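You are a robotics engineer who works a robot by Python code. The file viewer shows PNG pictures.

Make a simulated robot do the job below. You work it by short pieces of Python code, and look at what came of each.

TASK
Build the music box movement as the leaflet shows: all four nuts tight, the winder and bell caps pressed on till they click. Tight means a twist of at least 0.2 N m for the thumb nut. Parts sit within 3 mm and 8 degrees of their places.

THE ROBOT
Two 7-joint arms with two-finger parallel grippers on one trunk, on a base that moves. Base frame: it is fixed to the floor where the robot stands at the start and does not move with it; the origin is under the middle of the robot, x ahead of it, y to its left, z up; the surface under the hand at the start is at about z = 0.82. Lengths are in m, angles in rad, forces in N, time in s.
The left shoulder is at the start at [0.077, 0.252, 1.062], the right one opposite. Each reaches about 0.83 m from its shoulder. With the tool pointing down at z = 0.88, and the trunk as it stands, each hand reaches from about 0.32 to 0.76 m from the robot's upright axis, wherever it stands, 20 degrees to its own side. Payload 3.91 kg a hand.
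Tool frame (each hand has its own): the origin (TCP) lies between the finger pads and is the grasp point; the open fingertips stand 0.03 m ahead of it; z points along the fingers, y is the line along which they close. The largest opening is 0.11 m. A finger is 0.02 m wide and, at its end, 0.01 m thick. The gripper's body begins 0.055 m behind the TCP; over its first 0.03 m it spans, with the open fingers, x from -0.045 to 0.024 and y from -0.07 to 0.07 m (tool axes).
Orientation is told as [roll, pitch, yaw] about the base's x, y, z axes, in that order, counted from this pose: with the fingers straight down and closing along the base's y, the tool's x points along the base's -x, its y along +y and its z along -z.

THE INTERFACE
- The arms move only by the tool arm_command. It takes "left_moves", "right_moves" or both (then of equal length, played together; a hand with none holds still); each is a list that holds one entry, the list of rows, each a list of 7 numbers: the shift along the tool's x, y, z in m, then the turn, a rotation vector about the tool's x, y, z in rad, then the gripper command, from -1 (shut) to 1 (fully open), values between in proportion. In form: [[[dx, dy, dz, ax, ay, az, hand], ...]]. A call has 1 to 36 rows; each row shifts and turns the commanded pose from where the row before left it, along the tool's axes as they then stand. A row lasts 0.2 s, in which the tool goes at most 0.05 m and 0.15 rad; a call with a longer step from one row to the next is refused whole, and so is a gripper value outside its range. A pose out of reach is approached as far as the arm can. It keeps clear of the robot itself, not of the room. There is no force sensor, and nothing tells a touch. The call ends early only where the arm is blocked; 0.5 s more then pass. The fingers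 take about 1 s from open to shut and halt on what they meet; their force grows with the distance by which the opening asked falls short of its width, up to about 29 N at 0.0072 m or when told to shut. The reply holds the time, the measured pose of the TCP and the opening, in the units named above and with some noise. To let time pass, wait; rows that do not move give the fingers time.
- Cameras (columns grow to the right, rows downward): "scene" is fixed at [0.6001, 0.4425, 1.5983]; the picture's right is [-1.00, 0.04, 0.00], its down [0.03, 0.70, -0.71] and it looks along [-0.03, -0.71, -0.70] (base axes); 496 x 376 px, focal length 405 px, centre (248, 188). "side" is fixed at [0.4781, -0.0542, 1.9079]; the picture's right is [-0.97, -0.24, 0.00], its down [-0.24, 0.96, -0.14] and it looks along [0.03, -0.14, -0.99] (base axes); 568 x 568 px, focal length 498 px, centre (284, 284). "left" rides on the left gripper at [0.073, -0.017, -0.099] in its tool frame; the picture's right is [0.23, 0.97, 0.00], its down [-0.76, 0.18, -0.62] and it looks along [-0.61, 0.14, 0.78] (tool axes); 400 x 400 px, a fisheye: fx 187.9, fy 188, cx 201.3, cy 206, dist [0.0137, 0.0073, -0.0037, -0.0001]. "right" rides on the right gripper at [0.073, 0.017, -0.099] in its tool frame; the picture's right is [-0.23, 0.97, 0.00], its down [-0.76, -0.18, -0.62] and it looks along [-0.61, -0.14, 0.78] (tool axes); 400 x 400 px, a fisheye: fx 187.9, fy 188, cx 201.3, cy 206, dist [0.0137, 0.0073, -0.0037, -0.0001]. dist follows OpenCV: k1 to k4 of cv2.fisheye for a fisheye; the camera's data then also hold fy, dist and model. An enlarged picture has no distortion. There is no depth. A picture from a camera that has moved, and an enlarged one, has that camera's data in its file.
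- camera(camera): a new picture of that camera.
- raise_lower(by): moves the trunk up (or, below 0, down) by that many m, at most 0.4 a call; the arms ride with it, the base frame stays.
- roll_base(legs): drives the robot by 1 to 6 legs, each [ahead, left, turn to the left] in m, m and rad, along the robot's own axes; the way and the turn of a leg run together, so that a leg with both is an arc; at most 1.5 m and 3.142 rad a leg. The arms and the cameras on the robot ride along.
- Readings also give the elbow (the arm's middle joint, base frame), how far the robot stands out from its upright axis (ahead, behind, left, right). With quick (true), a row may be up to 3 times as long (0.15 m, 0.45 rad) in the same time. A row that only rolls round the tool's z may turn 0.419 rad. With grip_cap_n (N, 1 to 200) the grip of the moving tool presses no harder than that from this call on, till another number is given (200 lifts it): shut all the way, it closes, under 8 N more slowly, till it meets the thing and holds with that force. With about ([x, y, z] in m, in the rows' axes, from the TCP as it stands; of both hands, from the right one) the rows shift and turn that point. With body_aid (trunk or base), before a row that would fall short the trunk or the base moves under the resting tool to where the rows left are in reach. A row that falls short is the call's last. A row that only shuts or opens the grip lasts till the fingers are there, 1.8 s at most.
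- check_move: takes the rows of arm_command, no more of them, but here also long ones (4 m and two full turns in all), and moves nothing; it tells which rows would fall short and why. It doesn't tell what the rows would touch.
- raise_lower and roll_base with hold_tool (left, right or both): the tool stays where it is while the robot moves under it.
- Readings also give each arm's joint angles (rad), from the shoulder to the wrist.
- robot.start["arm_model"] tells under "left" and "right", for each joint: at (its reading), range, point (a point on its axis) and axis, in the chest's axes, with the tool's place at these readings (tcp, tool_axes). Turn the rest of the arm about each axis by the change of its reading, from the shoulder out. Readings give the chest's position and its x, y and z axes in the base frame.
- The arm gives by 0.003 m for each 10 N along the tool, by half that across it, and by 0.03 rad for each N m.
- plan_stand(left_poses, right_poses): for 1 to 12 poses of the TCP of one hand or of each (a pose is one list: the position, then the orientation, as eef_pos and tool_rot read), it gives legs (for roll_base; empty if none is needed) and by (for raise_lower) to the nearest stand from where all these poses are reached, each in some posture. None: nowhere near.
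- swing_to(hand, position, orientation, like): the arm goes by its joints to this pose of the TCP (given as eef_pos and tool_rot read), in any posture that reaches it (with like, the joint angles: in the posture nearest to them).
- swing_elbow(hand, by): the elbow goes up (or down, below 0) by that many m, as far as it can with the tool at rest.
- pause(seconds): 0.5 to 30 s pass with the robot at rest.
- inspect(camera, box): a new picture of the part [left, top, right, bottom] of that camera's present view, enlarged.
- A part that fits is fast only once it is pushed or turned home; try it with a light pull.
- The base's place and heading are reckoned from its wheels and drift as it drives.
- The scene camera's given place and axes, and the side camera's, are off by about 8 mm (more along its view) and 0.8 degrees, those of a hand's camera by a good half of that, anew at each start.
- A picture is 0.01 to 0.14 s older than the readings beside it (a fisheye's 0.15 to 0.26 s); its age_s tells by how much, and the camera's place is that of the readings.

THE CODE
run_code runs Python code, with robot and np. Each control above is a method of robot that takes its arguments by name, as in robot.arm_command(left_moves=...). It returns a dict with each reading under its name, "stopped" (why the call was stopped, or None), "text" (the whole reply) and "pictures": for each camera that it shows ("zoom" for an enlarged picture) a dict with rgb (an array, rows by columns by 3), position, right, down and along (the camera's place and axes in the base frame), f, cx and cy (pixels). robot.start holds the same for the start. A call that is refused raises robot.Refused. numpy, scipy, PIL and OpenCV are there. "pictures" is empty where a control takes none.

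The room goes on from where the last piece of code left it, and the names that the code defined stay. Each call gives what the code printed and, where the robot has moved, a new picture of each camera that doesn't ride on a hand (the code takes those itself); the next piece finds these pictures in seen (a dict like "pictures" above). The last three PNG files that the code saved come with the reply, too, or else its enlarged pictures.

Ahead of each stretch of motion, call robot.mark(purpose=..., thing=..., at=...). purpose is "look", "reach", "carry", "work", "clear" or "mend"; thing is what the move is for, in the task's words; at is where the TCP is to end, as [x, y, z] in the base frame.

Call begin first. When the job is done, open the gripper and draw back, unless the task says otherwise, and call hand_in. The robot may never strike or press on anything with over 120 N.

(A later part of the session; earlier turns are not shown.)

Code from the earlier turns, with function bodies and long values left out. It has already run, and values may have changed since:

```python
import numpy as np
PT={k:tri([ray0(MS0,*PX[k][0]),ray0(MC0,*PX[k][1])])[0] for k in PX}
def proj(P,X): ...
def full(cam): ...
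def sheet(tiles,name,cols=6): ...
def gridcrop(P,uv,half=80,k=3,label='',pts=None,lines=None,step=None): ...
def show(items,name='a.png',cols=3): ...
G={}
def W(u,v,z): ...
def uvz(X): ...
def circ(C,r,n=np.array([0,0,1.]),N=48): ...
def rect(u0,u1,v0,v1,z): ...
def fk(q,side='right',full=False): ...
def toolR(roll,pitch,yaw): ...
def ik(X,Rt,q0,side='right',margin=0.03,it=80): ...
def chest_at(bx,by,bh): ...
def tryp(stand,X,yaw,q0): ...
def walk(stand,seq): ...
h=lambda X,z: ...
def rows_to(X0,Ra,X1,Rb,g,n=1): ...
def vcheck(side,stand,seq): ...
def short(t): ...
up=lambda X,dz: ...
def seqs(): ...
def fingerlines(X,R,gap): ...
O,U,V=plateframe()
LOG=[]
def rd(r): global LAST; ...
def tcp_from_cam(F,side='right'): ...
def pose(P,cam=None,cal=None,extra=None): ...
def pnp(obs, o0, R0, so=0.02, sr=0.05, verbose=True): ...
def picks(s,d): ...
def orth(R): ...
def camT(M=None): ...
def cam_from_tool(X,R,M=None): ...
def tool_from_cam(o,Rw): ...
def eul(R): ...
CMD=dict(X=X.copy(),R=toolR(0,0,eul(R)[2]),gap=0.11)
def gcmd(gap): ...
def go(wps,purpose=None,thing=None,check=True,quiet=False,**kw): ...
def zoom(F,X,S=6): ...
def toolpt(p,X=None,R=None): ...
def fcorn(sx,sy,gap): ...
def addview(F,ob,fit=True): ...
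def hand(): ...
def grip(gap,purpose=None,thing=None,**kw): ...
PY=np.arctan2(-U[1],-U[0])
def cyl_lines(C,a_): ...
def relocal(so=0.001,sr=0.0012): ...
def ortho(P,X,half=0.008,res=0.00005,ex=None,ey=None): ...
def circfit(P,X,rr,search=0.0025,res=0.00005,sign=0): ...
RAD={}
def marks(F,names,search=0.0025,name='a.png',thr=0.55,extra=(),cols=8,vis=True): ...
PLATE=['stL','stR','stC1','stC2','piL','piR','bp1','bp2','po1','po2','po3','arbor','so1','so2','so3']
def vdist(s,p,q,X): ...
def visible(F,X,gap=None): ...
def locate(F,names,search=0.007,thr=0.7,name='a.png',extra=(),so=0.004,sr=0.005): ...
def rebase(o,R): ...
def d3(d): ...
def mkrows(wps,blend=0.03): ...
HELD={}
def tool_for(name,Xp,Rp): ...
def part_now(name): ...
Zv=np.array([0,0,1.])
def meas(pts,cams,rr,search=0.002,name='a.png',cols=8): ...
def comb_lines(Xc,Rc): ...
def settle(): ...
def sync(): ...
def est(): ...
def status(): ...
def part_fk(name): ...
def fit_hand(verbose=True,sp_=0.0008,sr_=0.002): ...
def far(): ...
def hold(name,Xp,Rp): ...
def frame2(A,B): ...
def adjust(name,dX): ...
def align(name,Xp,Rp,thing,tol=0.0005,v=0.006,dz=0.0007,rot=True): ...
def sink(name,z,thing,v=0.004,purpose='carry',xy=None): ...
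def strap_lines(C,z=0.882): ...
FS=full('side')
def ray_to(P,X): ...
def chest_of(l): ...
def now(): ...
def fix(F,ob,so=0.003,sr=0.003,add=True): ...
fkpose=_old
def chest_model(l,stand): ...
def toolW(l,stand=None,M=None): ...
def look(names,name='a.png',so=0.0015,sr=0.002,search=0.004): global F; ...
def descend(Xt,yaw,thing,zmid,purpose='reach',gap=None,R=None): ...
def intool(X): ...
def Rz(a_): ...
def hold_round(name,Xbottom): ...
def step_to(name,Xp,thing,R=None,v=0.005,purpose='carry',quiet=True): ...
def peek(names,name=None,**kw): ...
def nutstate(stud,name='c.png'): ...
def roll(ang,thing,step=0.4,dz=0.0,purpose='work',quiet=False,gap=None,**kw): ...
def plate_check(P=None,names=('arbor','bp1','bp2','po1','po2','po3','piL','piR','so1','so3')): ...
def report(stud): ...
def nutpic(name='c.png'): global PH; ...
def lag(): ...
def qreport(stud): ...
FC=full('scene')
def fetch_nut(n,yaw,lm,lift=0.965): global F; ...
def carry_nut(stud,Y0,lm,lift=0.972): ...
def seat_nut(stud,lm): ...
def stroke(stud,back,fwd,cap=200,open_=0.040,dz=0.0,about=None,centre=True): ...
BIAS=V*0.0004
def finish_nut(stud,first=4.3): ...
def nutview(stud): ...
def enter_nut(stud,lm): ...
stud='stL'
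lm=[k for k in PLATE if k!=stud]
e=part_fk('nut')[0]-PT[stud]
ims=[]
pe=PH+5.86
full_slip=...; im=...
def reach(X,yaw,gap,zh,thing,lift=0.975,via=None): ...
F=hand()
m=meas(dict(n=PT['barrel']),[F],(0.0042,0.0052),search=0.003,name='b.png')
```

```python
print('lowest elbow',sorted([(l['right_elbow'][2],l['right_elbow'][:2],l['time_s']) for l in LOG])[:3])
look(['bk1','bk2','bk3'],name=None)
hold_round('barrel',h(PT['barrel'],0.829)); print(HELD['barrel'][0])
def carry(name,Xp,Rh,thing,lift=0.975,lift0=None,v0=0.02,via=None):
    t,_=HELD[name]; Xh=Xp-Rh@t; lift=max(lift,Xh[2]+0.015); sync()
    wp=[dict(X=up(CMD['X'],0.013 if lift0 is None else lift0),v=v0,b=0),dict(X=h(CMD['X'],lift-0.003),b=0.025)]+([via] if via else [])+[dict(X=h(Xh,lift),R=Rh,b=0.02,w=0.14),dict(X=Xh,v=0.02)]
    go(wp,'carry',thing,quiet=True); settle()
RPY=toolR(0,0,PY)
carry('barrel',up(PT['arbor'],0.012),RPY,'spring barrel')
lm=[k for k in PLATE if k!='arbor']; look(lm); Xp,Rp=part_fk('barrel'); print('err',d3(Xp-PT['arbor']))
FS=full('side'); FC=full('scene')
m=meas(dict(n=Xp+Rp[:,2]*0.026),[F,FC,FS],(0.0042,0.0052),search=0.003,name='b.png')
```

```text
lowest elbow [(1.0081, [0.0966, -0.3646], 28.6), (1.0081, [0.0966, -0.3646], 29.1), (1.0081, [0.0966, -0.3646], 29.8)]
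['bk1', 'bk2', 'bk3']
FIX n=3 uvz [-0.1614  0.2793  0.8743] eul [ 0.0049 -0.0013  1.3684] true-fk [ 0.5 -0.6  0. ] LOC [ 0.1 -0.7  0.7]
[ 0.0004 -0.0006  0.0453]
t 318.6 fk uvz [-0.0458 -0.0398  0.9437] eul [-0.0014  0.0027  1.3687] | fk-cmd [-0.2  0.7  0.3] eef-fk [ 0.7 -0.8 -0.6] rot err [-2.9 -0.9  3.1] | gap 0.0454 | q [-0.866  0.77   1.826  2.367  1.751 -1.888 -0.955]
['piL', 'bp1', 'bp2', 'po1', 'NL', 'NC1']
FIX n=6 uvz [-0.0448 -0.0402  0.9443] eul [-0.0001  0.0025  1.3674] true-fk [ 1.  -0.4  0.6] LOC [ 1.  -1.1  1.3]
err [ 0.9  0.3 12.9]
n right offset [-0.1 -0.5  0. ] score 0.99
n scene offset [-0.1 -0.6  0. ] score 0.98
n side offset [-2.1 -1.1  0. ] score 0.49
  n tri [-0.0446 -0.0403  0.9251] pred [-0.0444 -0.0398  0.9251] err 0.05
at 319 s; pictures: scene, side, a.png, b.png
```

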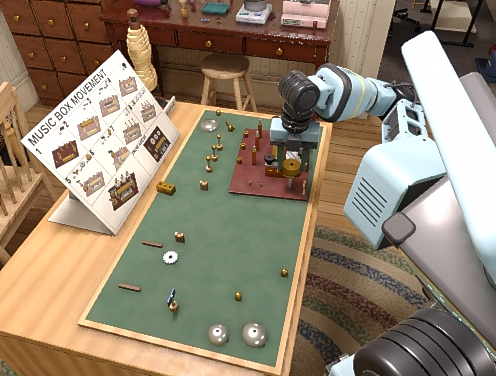

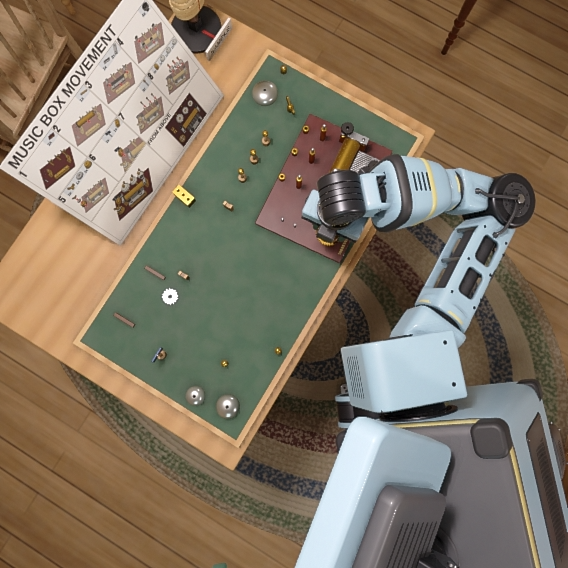

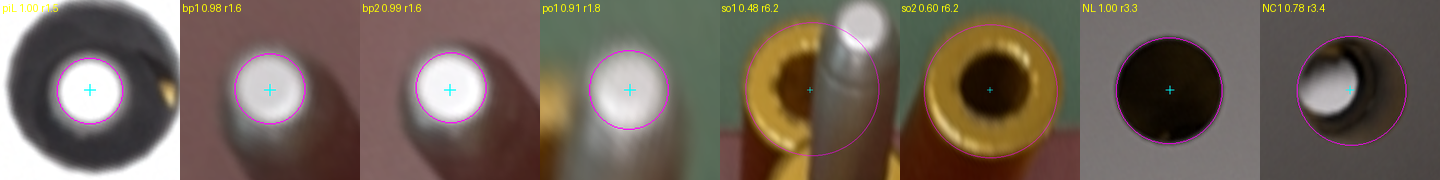

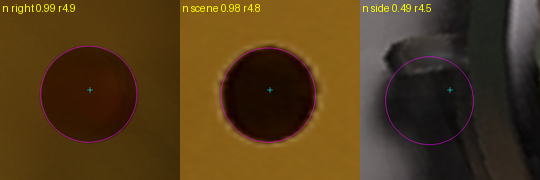

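```python
adjust('barrel',-U*0.0001-V*0.0005)
step_to('barrel',h(PT['arbor'],0.8785),'spring barrel',R=RPY,v=0.007); settle(); look(lm,name=None); e=part_fk('barrel')[0]-PT['arbor']; print('err',d3(e))
assert np.hypot(e[0],e[1])<0.0017
go([dict(X=CMD['X']-h(e,0)-Zv*0.0025,v=0.003,b=0),dict(X=CMD['X']-h(e,0)-Zv*0.018,v=0.006)],'carry','spring barrel'); e=part_fk('barrel')[0]-PT['arbor']; print('err',d3(e))
assert part_fk('barrel')[0][2]<0.864
sink('barrel',0.8412,'spring barrel',v=0.006,xy=PT['arbor']); settle(); peek(lm); print(uvz(part_fk('barrel')[0]))
FC=full('scene'); X=h(PT['arbor'],0.862); z=zoom(FC,X)
show([gridcrop(z,proj(z,X),100,3,'',None,[circ(h(X,0.867),0.023),circ(h(X,0.841),0.027)])],'a.png')
```

```text
t 320.1 fk uvz [-0.0454 -0.0402  0.9239] eul [-0.0003  0.0008  1.3688] | fk-cmd [ 0.1 -0.2  0.1] eef-fk [1.1 0.6 0.9] rot err [-0.8 -0.1  3.2] | gap 0.0454 | q [-0.855  0.749  1.747  2.384  1.695 -1.841 -0.969]
['piL', 'bp1', 'bp2', 'po1', 'NL']
FIX n=5 uvz [-0.0448 -0.0404  0.9241] eul [0.0005 0.0017 1.3675] true-fk [ 0.5 -0.2  0.2] LOC [ 1.6 -1.3  1.4]
err [ 0.7 -0.4 -7.3]
t 321.3 fk uvz [-0.0448 -0.0401  0.9051] eul [0.0003 0.0036 1.3649] | fk-cmd [ 0.7 -0.1 -1. ] eef-fk [-1.4 -0.1 -0.2] rot err [-1.9  0.1 -2.6] | gap 0.0454 | q [-0.85   0.733  1.674  2.395  1.639 -1.796 -0.977]
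err [  0.8  -0.1 -26.3]
t 322.4 fk uvz [-0.0455 -0.0405  0.8873] eul [ 0.0012 -0.0002  1.3653] | fk-cmd [ 0.6 -0.6 -0.1] eef-fk [-0.1 -1.  -0.9] rot err [ 2.   0.3 -2.3] | gap 0.0454 | q [-0.843  0.719  1.604  2.402  1.59  -1.754 -0.986]
part [-0.0453 -0.0405  0.8421]
t 322.9 fk uvz [-0.0455 -0.0405  0.8873] eul [ 0.0012 -0.0002  1.3653] | fk-cmd [ 0.6 -0.6 -0.1] eef-fk [-0.1 -1.  -0.9] rot err [ 2.   0.3 -2.3] | gap 0.0454 | q [-0.843  0.719  1.604  2.402  1.59  -1.754 -0.986]
['piL', 'bp1', 'bp2', 'NL']
FIX n=4 uvz [-0.0459 -0.0403  0.887 ] eul [ 0.002  -0.0021  1.3671] true-fk [-0.4  0.2 -0.4] LOC [ 1.2 -1.1  1.1]
[-0.0458 -0.0403  0.8417]
at 323 s; pictures: scene, side, a.png
```

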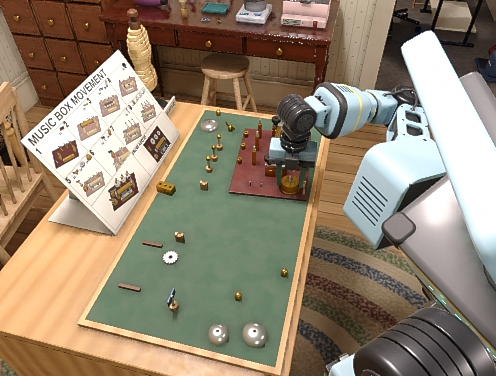

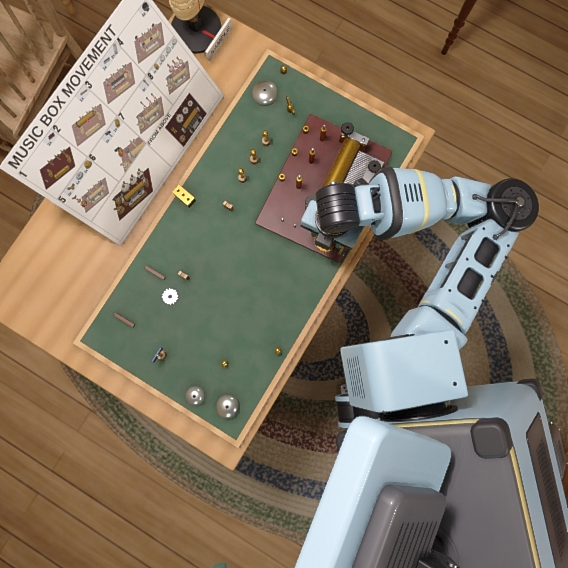

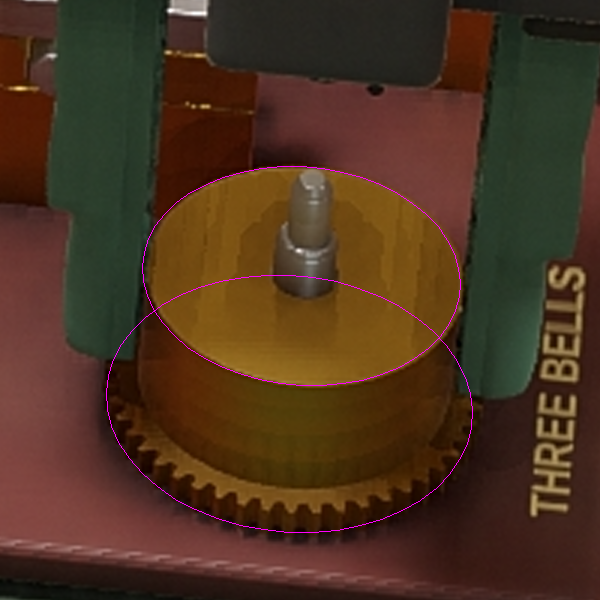

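```python
grip(0.062,'clear','spring barrel'); far()
reach(PT['ratchet'],PY,0.054,0.886,'ratchet wheel',lift=0.955)
look(['ratchet','bk1','bk2','bk3'],search=0.005)
descend(h(PT['ratchet'],0.8615),PY,'ratchet wheel',0.871)
grip(0.0,grip_cap_n=20)
F=hand(); m=meas(dict(n=PT['ratchet']),[F,full('scene')],(0.0042,0.0052),search=0.003,name='b.png'); print('in tool',intool(m[('n','right')]))
assert 0.028<LAST['right_finger_gap']<0.036
hold_round('ratchet',h(m[('n','right')],0.829))
carry('ratchet',up(PT['arbor'],0.010),RPY,'ratchet wheel',lift=0.955)
look(lm); Xp,Rp=part_fk('ratchet'); print('err',d3(Xp-PT['arbor']))
m=meas(dict(n=Xp+Rp[:,2]*0.008),[F,full('scene')],(0.0042,0.0052),search=0.003,name='c.png')
```

```text
t 323.5 fk uvz [-0.0474 -0.0402  0.8863] eul [ 0.002  -0.0028  1.3672] | fk-cmd [-1.2 -0.3 -1.1] eef-fk [0.1 1.1 1.1] rot err [ 4.7  0.5 -0.3] | gap 0.0624 | q [-0.843  0.721  1.602  2.405  1.59  -1.752 -0.981]
t 327.0 fk uvz [-0.3022  0.2118  0.8847] eul [ 0.0005 -0.0028  1.3588] | fk-cmd [ 1.2  0.6 -1.3] eef-fk [0.7 0.2 1.6] rot err [ 2.8 -0.1 -6.8] | gap 0.0544 | q [-0.859  1.89   1.435  1.663  1.616 -1.571 -0.548]
['ratchet']
FIX n=1 uvz [-0.302   0.2113  0.8846] eul [ 0.0006 -0.0027  1.3588] true-fk [ 0.2 -0.4 -0.2] LOC [ 0.2 -0.4 -0.2]
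t 327.9 fk uvz [-0.3021  0.2111  0.872 ] eul [-0.0016 -0.0022  1.367 ] | fk-cmd [ 1.3 -0.1  1. ] eef-fk [-0.1  1.2 -1.4] rot err [ 1.8 -2.   1.5] | gap 0.0544 | q [-0.824  1.894  1.346  1.665  1.621 -1.515 -0.555]
t 328.6 fk uvz [-0.3038  0.2104  0.8618] eul [ 0.0004 -0.0009  1.3686] | fk-cmd [ 0.9 -0.8  1.3] eef-fk [-0.2  0.9 -0.4] rot err [0.9 0.2 3. ] | gap 0.0544 | q [-0.838  1.899  1.333  1.665  1.616 -1.491 -0.552]
t 330.3 fk uvz [-0.3038  0.2104  0.8618] eul [ 0.0004 -0.0009  1.3686] | fk-cmd [ 0.9 -0.8  1.3] eef-fk [-0.2  0.9 -0.5] rot err [0.9 0.2 3. ] | gap 0.031 | q [-0.838  1.899  1.333  1.665  1.616 -1.491 -0.552]
n right offset [ 0.  -0.9  0. ] score 1.00
n scene offset [ 0.2 -0.6  0. ] score 0.99
  n tri [-0.3034  0.2104  0.837 ] pred [-0.3034  0.2111  0.8368] err 0.13
in tool [0.0004 0.0001 0.025 ]
t 333.9 fk uvz [-0.0464 -0.0394  0.9291] eul [-0.0007  0.0023  1.3669] | fk-cmd [-0.8  0.5  0.2] eef-fk [-0.2  0.4 -0.1] rot err [-2.3 -0.2  1.3] | gap 0.0 | q [-0.85   0.759  1.756  2.381  1.702 -1.857 -0.958]
['piL', 'bp1', 'bp2', 'po1', 'NL']
FIX n=5 uvz [-0.0464 -0.0397  0.9303] eul [0.0012 0.0015 1.3679] true-fk [-0.  -0.3  1.2] LOC [ 0.2 -0.7  1. ]
err [-0.7  0.2 11.4]
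n right offset [-0.9  2.2  0. ] score 0.16
n scene offset [0.5 0.2 0. ] score 0.14
at 334 s; pictures: scene, side, b.png, a.png, c.png
```

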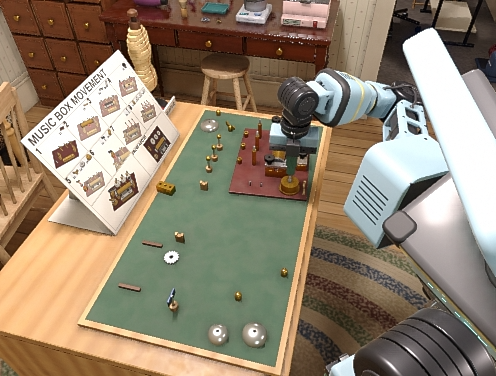

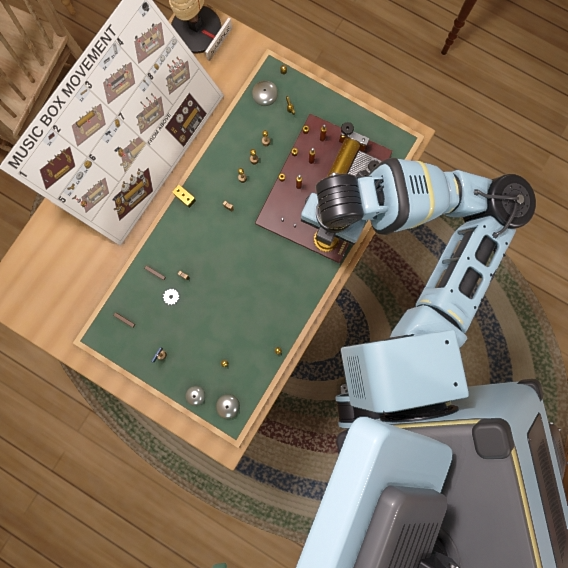

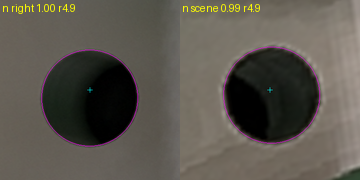

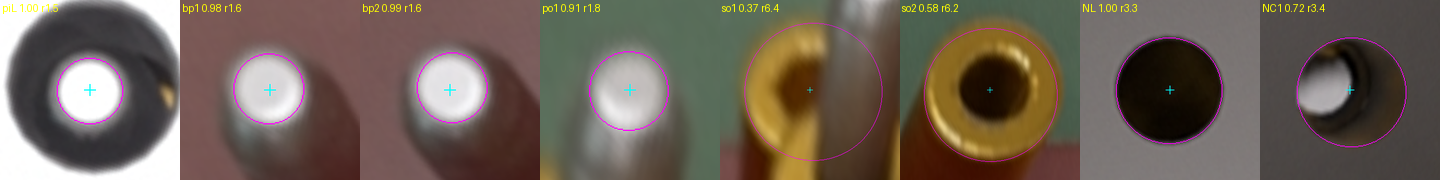

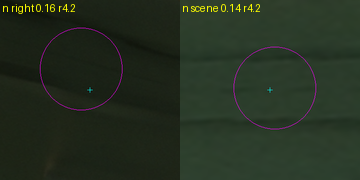

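```python
FS=full('side'); FC=full('scene')
m=meas(dict(n=PT['ratchet']),[FS,FC],(0.0042,0.0052),search=0.006,name='c.png')
its=[]
for P in (FS,FC):
    z=zoom(P,PT['ratchet']); its.append(gridcrop(z,proj(z,PT['ratchet']),80,3,P['cam'],[PT['ratchet']],[circ(m['n'],0.017),circ(m['n'],0.0155)]))
show(its,'a.png')
for l in LOG[-5:]: print(l['time_s'],l['right_finger_gap'])
```

```text
n side offset [ 0.5 -2.   0. ] score 0.98
n scene offset [ 0.6 -1.9  0. ] score 0.99
  n tri [-0.3029  0.2091  0.837 ] pred [-0.3034  0.2111  0.8368] err 0.04
327.9 0.0544
328.6 0.0544
330.3 0.031
333.4 0.0
333.9 0.0
at 334 s; pictures: c.png, a.png
```

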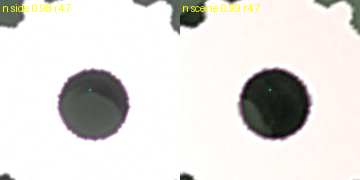

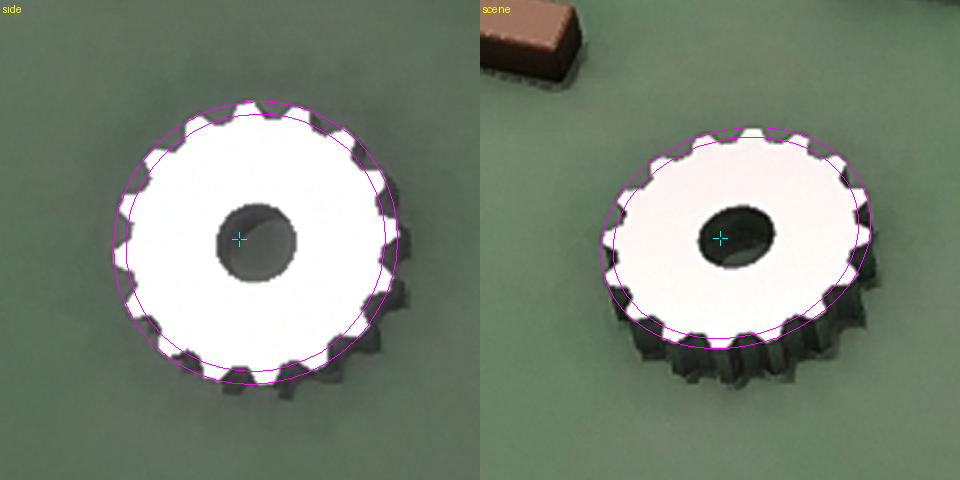

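```python
PT['ratchet']=h(m['n'],0.8369); far()
go([dict(X=h(CMD['X'],0.955),gap=0.054,b=0.02),dict(X=h(PT['ratchet'],0.955),yaw=PY,b=0.035),dict(X=h(PT['ratchet'],0.884),v=0.03)],'mend','ratchet wheel',quiet=True); settle()
look(['ratchet'],search=0.005)
descend(h(PT['ratchet'],0.8595),PY,'ratchet wheel',0.869,purpose='mend'); settle()
FC=full('scene'); F=hand(); L=fingerlines(*fkpose(),0.0556); z=zoom(FC,PT['ratchet'])
m=meas(dict(n=PT['ratchet']),[F],(0.0042,0.0052),search=0.003,name=None)
show([gridcrop(z,proj(z,PT['ratchet']),120,3,'',None,L)],'a.png')
```

```text
t 337.2 fk uvz [-0.3014  0.2109  0.8837] eul [-0.0023  0.0008  1.3663] | fk-cmd [ 1.5  1.8 -0.3] eef-fk [ 0.2 -0.7  0.7] rot err [-1.2 -2.1  0.7] | gap 0.0534 | q [-0.843  1.89   1.403  1.667  1.616 -1.557 -0.553]
['ratchet']
FIX n=1 uvz [-0.3016  0.2101  0.8837] eul [-0.0021  0.0007  1.3664] true-fk [-0.2 -0.8  0. ] LOC [-0.2 -0.8  0. ]
t 338.0 fk uvz [-0.3025  0.2084  0.869 ] eul [-0.0006  0.0017  1.3698] | fk-cmd [ 0.5 -0.7  0. ] eef-fk [ 0.2 -0.3 -0.3] rot err [-1.8 -0.3  4.2] | gap 0.0534 | q [-0.862  1.89   1.384  1.674  1.607 -1.522 -0.55 ]
t 338.8 fk uvz [-0.3038  0.2085  0.8594] eul [-0.0006  0.0006  1.3676] | fk-cmd [-0.4 -1.3 -0.1] eef-fk [ 0.5  0.1 -1.1] rot err [-0.7 -0.5  2. ] | gap 0.0534 | q [-0.874  1.894  1.37   1.672  1.602 -1.496 -0.546]
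t 339.3 fk uvz [-0.3038  0.2085  0.8594] eul [-0.0006  0.0006  1.3676] | fk-cmd [-0.4 -1.3 -0.1] eef-fk [ 0.6  0.1 -1.3] rot err [-0.7 -0.5  2. ] | gap 0.0534 | q [-0.874  1.894  1.37   1.672  1.602 -1.496 -0.546]
n right offset [-0.1 -0.4  0. ] score 1.00
at 339 s; pictures: scene, side, a.png
```

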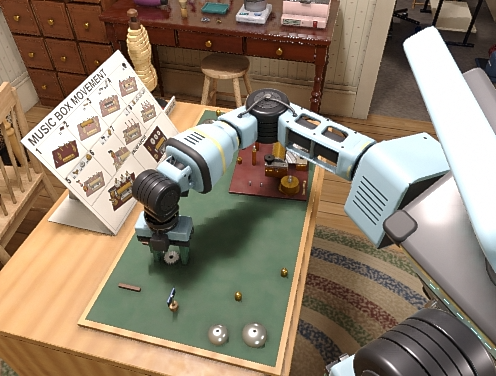

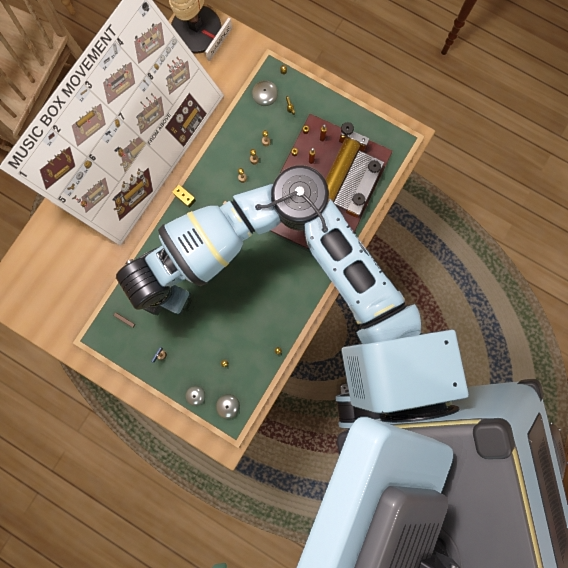

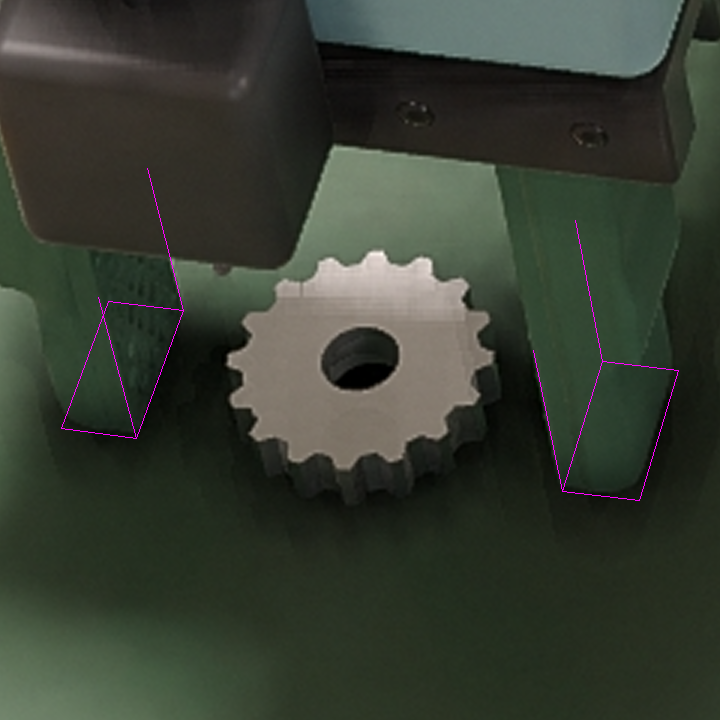

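```python
grip(0.0,grip_cap_n=10)
F=hand(); m=meas(dict(n=PT['ratchet']),[F],(0.0042,0.0052),search=0.003,name=None); print('in tool',intool(m[('n','right')]))
hold_round('ratchet',h(m[('n','right')],0.829))
go([dict(X=up(CMD['X'],0.016),v=0.006)],'carry','ratchet wheel'); settle()
F=hand(); Xp,Rp=part_fk('ratchet'); FC=full('scene')
m=meas(dict(n=Xp+Rp[:,2]*0.008),[F,FC],(0.0042,0.0052),search=0.003,name='c.png')
z=zoom(FC,Xp); show([gridcrop(z,proj(z,Xp),100,3,'')],'a.png')
```

```text
t 341.3 fk uvz [-0.3039  0.2087  0.8598] eul [-0.0015 -0.      1.3606] | fk-cmd [-0.5 -1.2  0.4] eef-fk [ 0.7 -0.  -1.7] rot err [-0.3 -1.4 -5. ] | gap 0.0313 | q [-0.873  1.894  1.37   1.672  1.602 -1.496 -0.539]
n right offset [-0.7 -0.4  0. ] score 1.00
in tool [ 0.0003 -0.      0.0229]
t 342.3 fk uvz [-0.3024  0.2086  0.8749] eul [-0.0018  0.001   1.36  ] | fk-cmd [ 1.  -1.3 -0.6] eef-fk [ 0.1 -0.1  1.1] rot err [-1.3 -1.6 -5.6] | gap 0.0315 | q [-0.841  1.89   1.375  1.674  1.614 -1.531 -0.541]
t 342.8 fk uvz [-0.3022  0.2085  0.8749] eul [-0.0013  0.0018  1.36  ] | fk-cmd [ 1.1 -1.4 -0.6] eef-fk [ 0.1 -0.   1.1] rot err [-2.  -0.9 -5.6] | gap 0.0315 | q [-0.841  1.89   1.375  1.674  1.614 -1.532 -0.541]
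n right offset [ 0.9 -0.3  0. ] score 0.41
n scene offset [0.6 0.8 0. ] score 0.97
at 343 s; pictures: scene, side, c.png, a.png
```

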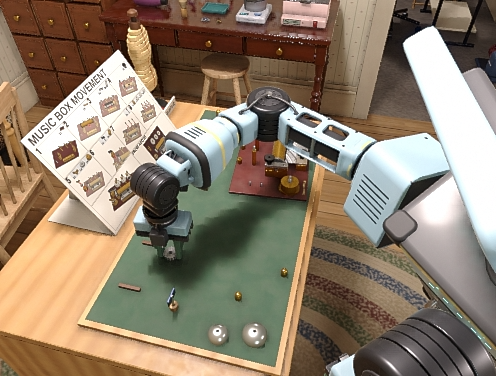

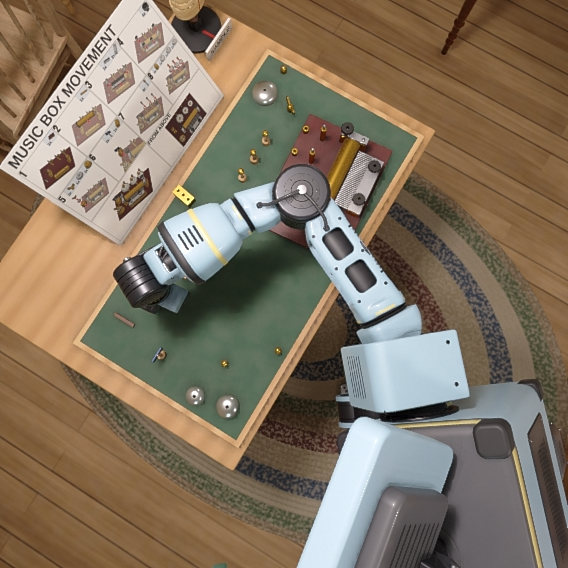

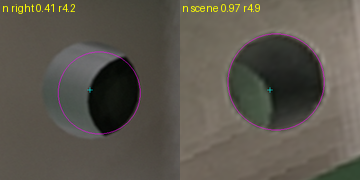

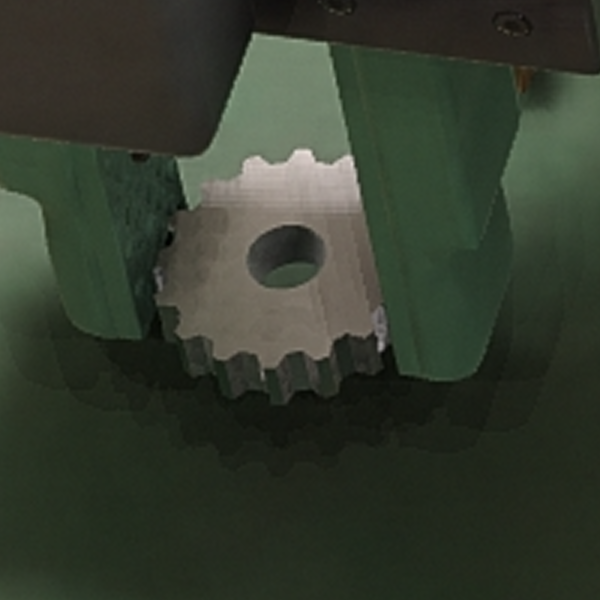

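```python
import inspect as _ins
status()
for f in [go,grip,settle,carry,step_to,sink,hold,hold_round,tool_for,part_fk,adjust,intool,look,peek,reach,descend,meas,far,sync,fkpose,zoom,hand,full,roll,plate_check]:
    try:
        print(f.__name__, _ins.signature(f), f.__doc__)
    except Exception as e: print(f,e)
print(HELD)
print({k:np.round(v,4) for k,v in PT.items()})
print({k:np.round(v,4) for k,v in G.items()})
print(RAD)
```

```text
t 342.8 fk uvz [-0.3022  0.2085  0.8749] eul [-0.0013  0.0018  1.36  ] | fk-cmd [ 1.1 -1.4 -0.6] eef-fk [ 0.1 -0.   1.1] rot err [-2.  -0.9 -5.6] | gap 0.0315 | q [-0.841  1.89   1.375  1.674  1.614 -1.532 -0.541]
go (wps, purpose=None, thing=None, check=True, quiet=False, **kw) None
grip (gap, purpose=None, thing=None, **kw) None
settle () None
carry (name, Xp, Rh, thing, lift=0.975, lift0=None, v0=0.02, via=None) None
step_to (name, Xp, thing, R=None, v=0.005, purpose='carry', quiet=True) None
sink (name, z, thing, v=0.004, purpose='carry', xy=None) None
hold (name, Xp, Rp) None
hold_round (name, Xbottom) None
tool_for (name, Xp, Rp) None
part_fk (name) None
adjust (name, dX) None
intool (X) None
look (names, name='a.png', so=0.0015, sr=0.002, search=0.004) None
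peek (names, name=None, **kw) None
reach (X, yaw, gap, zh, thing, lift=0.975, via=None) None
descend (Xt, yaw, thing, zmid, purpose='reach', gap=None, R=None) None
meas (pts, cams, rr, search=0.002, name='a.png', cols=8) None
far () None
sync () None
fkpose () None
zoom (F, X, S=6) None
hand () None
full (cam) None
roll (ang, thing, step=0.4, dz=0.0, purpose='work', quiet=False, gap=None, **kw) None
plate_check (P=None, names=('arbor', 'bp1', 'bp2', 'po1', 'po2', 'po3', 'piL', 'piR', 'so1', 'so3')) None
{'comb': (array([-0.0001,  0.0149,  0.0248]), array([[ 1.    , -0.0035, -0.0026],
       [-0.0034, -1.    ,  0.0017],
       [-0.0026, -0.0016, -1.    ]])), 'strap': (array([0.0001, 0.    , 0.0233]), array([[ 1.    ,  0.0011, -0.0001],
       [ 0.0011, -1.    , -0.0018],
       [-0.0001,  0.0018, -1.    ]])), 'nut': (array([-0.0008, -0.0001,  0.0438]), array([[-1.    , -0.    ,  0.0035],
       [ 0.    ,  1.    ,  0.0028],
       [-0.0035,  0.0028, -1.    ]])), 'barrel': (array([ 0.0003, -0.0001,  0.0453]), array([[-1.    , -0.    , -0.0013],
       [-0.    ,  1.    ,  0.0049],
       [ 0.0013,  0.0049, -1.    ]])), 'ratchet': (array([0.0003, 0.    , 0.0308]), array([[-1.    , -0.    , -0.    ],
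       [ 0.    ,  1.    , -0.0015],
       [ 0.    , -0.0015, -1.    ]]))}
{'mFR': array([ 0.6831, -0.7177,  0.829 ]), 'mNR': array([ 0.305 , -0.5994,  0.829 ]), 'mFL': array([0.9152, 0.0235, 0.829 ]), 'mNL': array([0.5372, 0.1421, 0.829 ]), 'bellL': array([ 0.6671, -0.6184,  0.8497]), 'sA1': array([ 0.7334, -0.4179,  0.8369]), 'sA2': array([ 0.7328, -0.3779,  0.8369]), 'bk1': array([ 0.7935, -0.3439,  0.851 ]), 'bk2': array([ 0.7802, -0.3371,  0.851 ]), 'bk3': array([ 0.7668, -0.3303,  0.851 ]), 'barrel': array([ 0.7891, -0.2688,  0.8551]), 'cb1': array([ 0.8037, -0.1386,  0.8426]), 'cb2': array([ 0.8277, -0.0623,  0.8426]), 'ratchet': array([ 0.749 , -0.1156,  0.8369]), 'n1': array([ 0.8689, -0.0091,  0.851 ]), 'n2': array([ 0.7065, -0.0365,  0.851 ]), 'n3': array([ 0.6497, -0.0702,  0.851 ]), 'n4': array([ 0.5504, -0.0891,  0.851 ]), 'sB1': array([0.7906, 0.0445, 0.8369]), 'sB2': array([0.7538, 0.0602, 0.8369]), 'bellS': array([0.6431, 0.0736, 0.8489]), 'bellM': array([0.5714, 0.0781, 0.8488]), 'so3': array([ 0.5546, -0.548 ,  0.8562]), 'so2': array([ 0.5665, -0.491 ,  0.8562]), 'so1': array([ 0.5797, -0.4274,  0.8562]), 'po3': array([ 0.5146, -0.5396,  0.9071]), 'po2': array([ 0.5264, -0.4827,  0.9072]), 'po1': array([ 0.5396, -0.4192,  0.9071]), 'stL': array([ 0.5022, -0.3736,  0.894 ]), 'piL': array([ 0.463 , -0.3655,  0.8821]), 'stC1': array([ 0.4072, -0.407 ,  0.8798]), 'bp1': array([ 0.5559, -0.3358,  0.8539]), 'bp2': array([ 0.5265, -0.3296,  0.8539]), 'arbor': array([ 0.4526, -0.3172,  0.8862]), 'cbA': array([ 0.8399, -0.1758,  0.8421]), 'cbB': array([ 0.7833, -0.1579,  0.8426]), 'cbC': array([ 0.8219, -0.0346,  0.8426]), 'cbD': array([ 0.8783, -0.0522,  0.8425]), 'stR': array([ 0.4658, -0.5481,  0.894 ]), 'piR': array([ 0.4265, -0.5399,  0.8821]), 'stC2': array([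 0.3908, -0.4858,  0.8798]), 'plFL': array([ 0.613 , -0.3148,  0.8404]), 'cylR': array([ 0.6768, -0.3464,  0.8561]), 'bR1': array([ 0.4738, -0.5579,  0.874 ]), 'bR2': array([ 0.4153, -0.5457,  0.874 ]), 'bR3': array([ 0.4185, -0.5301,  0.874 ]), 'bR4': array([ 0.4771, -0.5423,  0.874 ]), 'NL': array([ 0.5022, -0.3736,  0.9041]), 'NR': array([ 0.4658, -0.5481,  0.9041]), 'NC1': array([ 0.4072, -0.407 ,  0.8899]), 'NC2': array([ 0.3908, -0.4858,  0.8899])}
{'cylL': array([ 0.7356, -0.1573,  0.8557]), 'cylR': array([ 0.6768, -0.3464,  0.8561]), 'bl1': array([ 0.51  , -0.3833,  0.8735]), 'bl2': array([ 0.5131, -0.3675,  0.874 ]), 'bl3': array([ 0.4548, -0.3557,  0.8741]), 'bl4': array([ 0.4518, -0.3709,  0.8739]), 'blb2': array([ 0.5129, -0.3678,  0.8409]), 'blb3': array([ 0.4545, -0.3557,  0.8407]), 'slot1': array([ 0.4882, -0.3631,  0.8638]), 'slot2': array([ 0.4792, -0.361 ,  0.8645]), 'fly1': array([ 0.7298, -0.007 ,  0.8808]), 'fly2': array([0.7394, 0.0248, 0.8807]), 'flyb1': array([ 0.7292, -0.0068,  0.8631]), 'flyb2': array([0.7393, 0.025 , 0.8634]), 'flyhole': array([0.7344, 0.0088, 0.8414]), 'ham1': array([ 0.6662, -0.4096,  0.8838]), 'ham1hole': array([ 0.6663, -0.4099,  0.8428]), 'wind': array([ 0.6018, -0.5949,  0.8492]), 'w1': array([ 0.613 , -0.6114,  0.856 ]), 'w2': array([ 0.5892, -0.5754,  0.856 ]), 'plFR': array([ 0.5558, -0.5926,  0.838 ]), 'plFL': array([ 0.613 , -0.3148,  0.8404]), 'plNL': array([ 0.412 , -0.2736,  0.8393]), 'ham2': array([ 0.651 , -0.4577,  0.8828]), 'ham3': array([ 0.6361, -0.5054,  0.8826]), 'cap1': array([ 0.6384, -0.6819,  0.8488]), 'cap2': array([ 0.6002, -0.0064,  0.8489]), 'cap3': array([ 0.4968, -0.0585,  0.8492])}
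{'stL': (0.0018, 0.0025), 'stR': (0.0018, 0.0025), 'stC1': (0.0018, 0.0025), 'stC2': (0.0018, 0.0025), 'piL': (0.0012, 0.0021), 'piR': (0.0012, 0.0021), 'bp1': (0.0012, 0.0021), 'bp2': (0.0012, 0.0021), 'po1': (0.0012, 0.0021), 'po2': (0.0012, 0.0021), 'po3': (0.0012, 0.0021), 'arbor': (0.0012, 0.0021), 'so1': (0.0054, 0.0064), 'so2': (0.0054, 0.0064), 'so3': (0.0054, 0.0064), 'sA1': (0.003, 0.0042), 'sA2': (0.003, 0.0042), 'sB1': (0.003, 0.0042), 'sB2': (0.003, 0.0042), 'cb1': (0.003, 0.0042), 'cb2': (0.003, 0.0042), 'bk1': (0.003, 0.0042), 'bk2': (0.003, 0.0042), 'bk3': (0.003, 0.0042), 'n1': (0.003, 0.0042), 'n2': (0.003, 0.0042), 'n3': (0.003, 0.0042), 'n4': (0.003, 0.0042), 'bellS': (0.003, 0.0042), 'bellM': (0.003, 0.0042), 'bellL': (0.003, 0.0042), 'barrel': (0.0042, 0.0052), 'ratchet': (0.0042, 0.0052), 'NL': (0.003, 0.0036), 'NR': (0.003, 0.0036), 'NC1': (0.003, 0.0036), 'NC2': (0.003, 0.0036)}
at 343 s; pictures: none, as the robot has not moved
```

```python
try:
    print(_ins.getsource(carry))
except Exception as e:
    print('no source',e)
import types
names=[k for k,v in globals().items() if isinstance(v,types.FunctionType)]
print(names)
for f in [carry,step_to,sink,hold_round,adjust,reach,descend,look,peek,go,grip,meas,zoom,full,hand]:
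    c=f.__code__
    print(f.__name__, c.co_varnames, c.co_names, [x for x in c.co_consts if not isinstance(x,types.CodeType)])
r=robot.camera(camera='side'); from PIL import Image
Image.fromarray(r['pictures']['side']['rgb']).resize((1136,1136),Image.LANCZOS).save('a.png')
r=robot.camera(camera='scene')
Image.fromarray(r['pictures']['scene']['rgb']).resize((992,752),Image.LANCZOS).save('b.png')
```

```text
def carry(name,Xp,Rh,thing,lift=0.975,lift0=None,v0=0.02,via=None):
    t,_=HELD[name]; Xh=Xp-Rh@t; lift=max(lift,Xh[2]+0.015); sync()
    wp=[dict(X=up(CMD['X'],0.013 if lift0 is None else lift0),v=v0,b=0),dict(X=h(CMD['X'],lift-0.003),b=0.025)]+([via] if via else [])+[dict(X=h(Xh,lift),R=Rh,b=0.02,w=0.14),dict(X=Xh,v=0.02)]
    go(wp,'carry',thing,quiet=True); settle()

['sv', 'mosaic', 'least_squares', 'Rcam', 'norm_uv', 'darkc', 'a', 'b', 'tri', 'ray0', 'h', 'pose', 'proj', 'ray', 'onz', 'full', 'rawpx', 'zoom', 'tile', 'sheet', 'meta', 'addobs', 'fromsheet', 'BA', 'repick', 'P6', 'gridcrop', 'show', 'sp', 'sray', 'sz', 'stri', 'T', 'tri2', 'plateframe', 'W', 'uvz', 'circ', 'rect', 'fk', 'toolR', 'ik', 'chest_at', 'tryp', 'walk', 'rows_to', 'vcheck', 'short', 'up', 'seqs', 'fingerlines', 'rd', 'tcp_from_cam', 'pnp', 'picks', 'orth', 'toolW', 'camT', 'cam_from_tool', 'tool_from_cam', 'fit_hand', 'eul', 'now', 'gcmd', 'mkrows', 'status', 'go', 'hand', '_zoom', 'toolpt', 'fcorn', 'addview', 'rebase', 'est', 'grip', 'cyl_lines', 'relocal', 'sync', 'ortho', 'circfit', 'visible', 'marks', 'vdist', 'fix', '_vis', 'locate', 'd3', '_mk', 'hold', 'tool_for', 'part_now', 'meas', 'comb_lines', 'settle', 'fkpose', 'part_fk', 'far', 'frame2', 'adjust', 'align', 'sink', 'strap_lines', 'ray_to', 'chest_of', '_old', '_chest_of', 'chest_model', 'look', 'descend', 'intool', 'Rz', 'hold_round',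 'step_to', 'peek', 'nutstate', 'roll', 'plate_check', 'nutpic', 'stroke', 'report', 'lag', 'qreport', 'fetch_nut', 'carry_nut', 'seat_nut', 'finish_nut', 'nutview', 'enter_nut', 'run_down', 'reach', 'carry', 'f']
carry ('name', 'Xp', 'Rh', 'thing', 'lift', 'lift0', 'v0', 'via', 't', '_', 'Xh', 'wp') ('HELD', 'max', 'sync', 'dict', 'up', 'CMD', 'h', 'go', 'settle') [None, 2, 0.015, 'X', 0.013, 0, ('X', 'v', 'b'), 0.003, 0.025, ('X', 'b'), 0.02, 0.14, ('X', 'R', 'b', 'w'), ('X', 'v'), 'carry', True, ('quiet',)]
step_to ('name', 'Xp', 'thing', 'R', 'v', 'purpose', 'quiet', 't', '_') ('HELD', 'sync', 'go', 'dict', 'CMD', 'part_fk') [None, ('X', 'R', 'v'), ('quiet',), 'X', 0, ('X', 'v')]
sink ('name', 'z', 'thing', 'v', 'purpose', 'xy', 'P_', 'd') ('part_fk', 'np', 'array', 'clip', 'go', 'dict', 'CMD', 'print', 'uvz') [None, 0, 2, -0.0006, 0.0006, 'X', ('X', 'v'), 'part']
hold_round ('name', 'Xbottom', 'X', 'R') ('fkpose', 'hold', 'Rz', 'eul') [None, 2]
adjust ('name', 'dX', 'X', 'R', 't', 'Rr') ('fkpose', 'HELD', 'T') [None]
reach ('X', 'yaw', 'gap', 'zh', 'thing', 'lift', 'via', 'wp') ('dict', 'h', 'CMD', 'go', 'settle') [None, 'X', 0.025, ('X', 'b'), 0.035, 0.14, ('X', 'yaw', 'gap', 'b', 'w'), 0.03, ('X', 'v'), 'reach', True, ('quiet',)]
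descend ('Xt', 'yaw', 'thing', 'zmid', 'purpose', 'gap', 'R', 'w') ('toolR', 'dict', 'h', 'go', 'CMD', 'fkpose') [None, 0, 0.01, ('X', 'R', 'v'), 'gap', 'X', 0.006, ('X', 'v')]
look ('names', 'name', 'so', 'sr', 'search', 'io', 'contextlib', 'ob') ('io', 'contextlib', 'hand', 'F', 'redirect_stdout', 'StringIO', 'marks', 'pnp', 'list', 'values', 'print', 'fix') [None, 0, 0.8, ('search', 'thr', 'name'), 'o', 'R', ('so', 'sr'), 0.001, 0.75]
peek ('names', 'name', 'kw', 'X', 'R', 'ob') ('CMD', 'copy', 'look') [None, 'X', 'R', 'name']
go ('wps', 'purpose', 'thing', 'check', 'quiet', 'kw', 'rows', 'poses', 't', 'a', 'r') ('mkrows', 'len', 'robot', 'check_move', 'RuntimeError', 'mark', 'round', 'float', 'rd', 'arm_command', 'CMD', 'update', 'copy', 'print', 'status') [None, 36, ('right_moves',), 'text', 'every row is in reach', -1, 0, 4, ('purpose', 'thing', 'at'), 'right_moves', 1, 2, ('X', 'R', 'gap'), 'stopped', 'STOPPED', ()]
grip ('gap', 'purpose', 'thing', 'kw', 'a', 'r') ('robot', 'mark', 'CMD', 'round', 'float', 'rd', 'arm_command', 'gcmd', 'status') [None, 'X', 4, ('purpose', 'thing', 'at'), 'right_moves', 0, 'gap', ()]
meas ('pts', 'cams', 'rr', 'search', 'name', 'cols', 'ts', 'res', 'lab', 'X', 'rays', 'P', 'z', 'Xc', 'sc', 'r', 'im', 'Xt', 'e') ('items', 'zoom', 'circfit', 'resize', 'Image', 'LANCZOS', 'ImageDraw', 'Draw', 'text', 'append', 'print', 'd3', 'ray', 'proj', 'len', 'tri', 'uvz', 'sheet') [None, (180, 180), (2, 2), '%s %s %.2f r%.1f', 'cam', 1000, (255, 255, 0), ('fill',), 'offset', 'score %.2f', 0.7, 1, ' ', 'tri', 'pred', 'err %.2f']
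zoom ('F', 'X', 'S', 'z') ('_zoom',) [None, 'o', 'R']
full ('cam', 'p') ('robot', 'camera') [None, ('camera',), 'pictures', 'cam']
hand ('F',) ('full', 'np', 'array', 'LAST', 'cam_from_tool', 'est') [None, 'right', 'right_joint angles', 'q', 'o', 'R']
at 343 s; pictures: a.png, b.png
```

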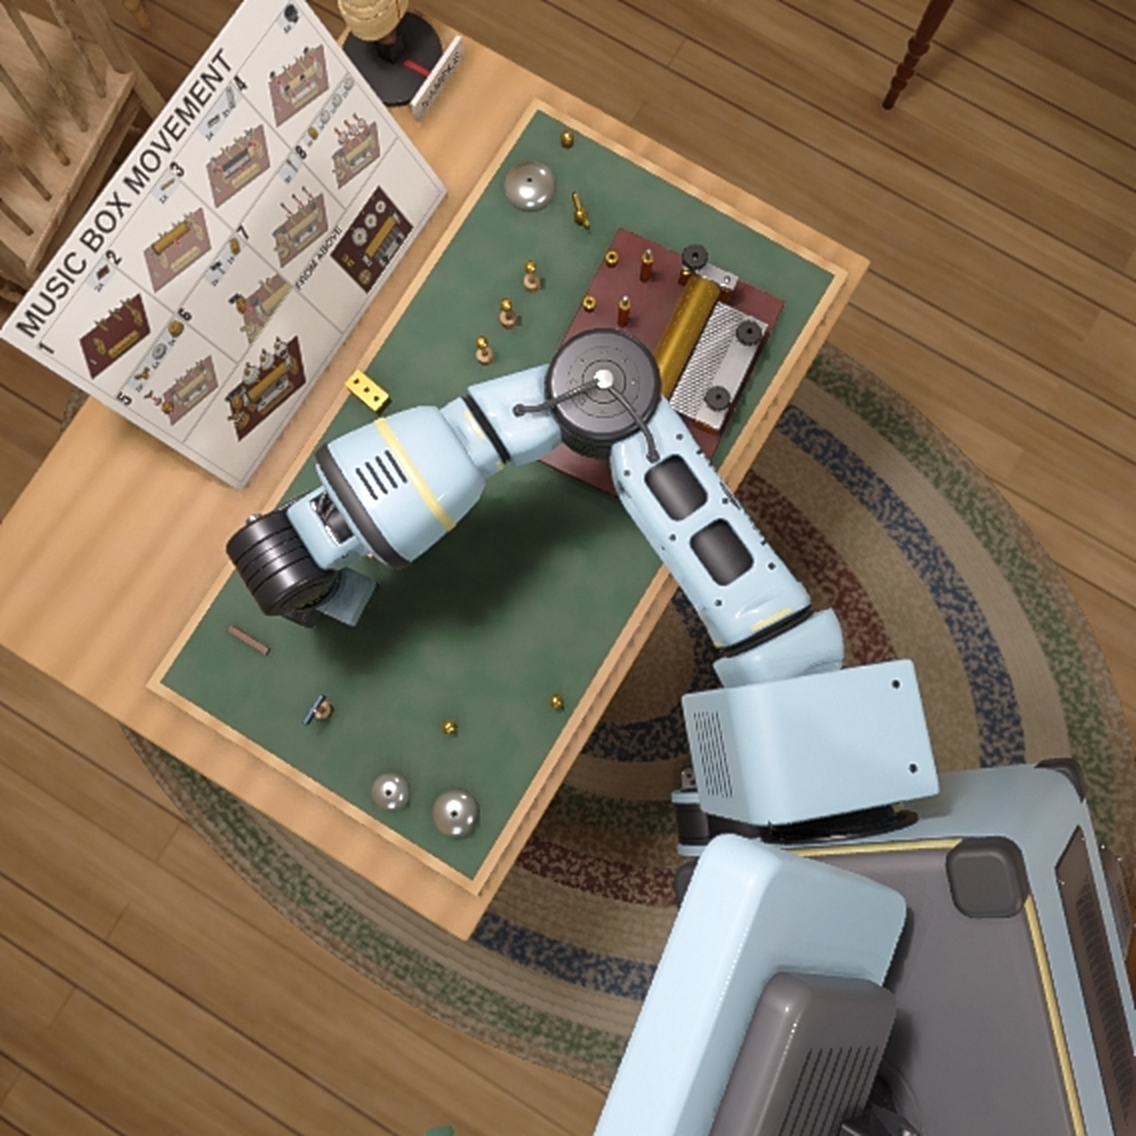

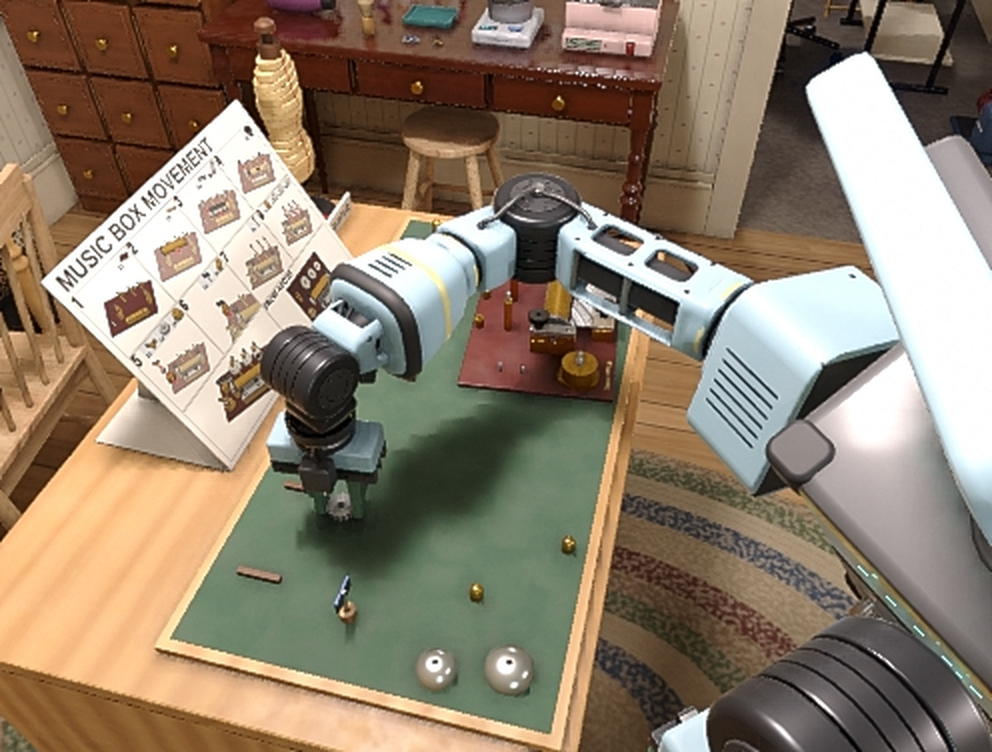

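```python
def lz(box,name):
    r=robot.inspect(camera='side',box=box)
    im=Image.fromarray(r['pictures']['zoom']['rgb']); im=im.rotate(-52,Image.BICUBIC,expand=True); im=im.resize((int(im.width*1.5),int(im.height*1.5)),Image.LANCZOS); im.save(name); print(im.size)
lz([50,135,160,245],'a.png'); lz([95,85,190,180],'b.png'); lz([135,30,230,150],'c.png')
```

```text
(1197, 1197)
(1197, 1197)
(1197, 1197)
at 343 s; pictures: a.png, b.png, c.png
```

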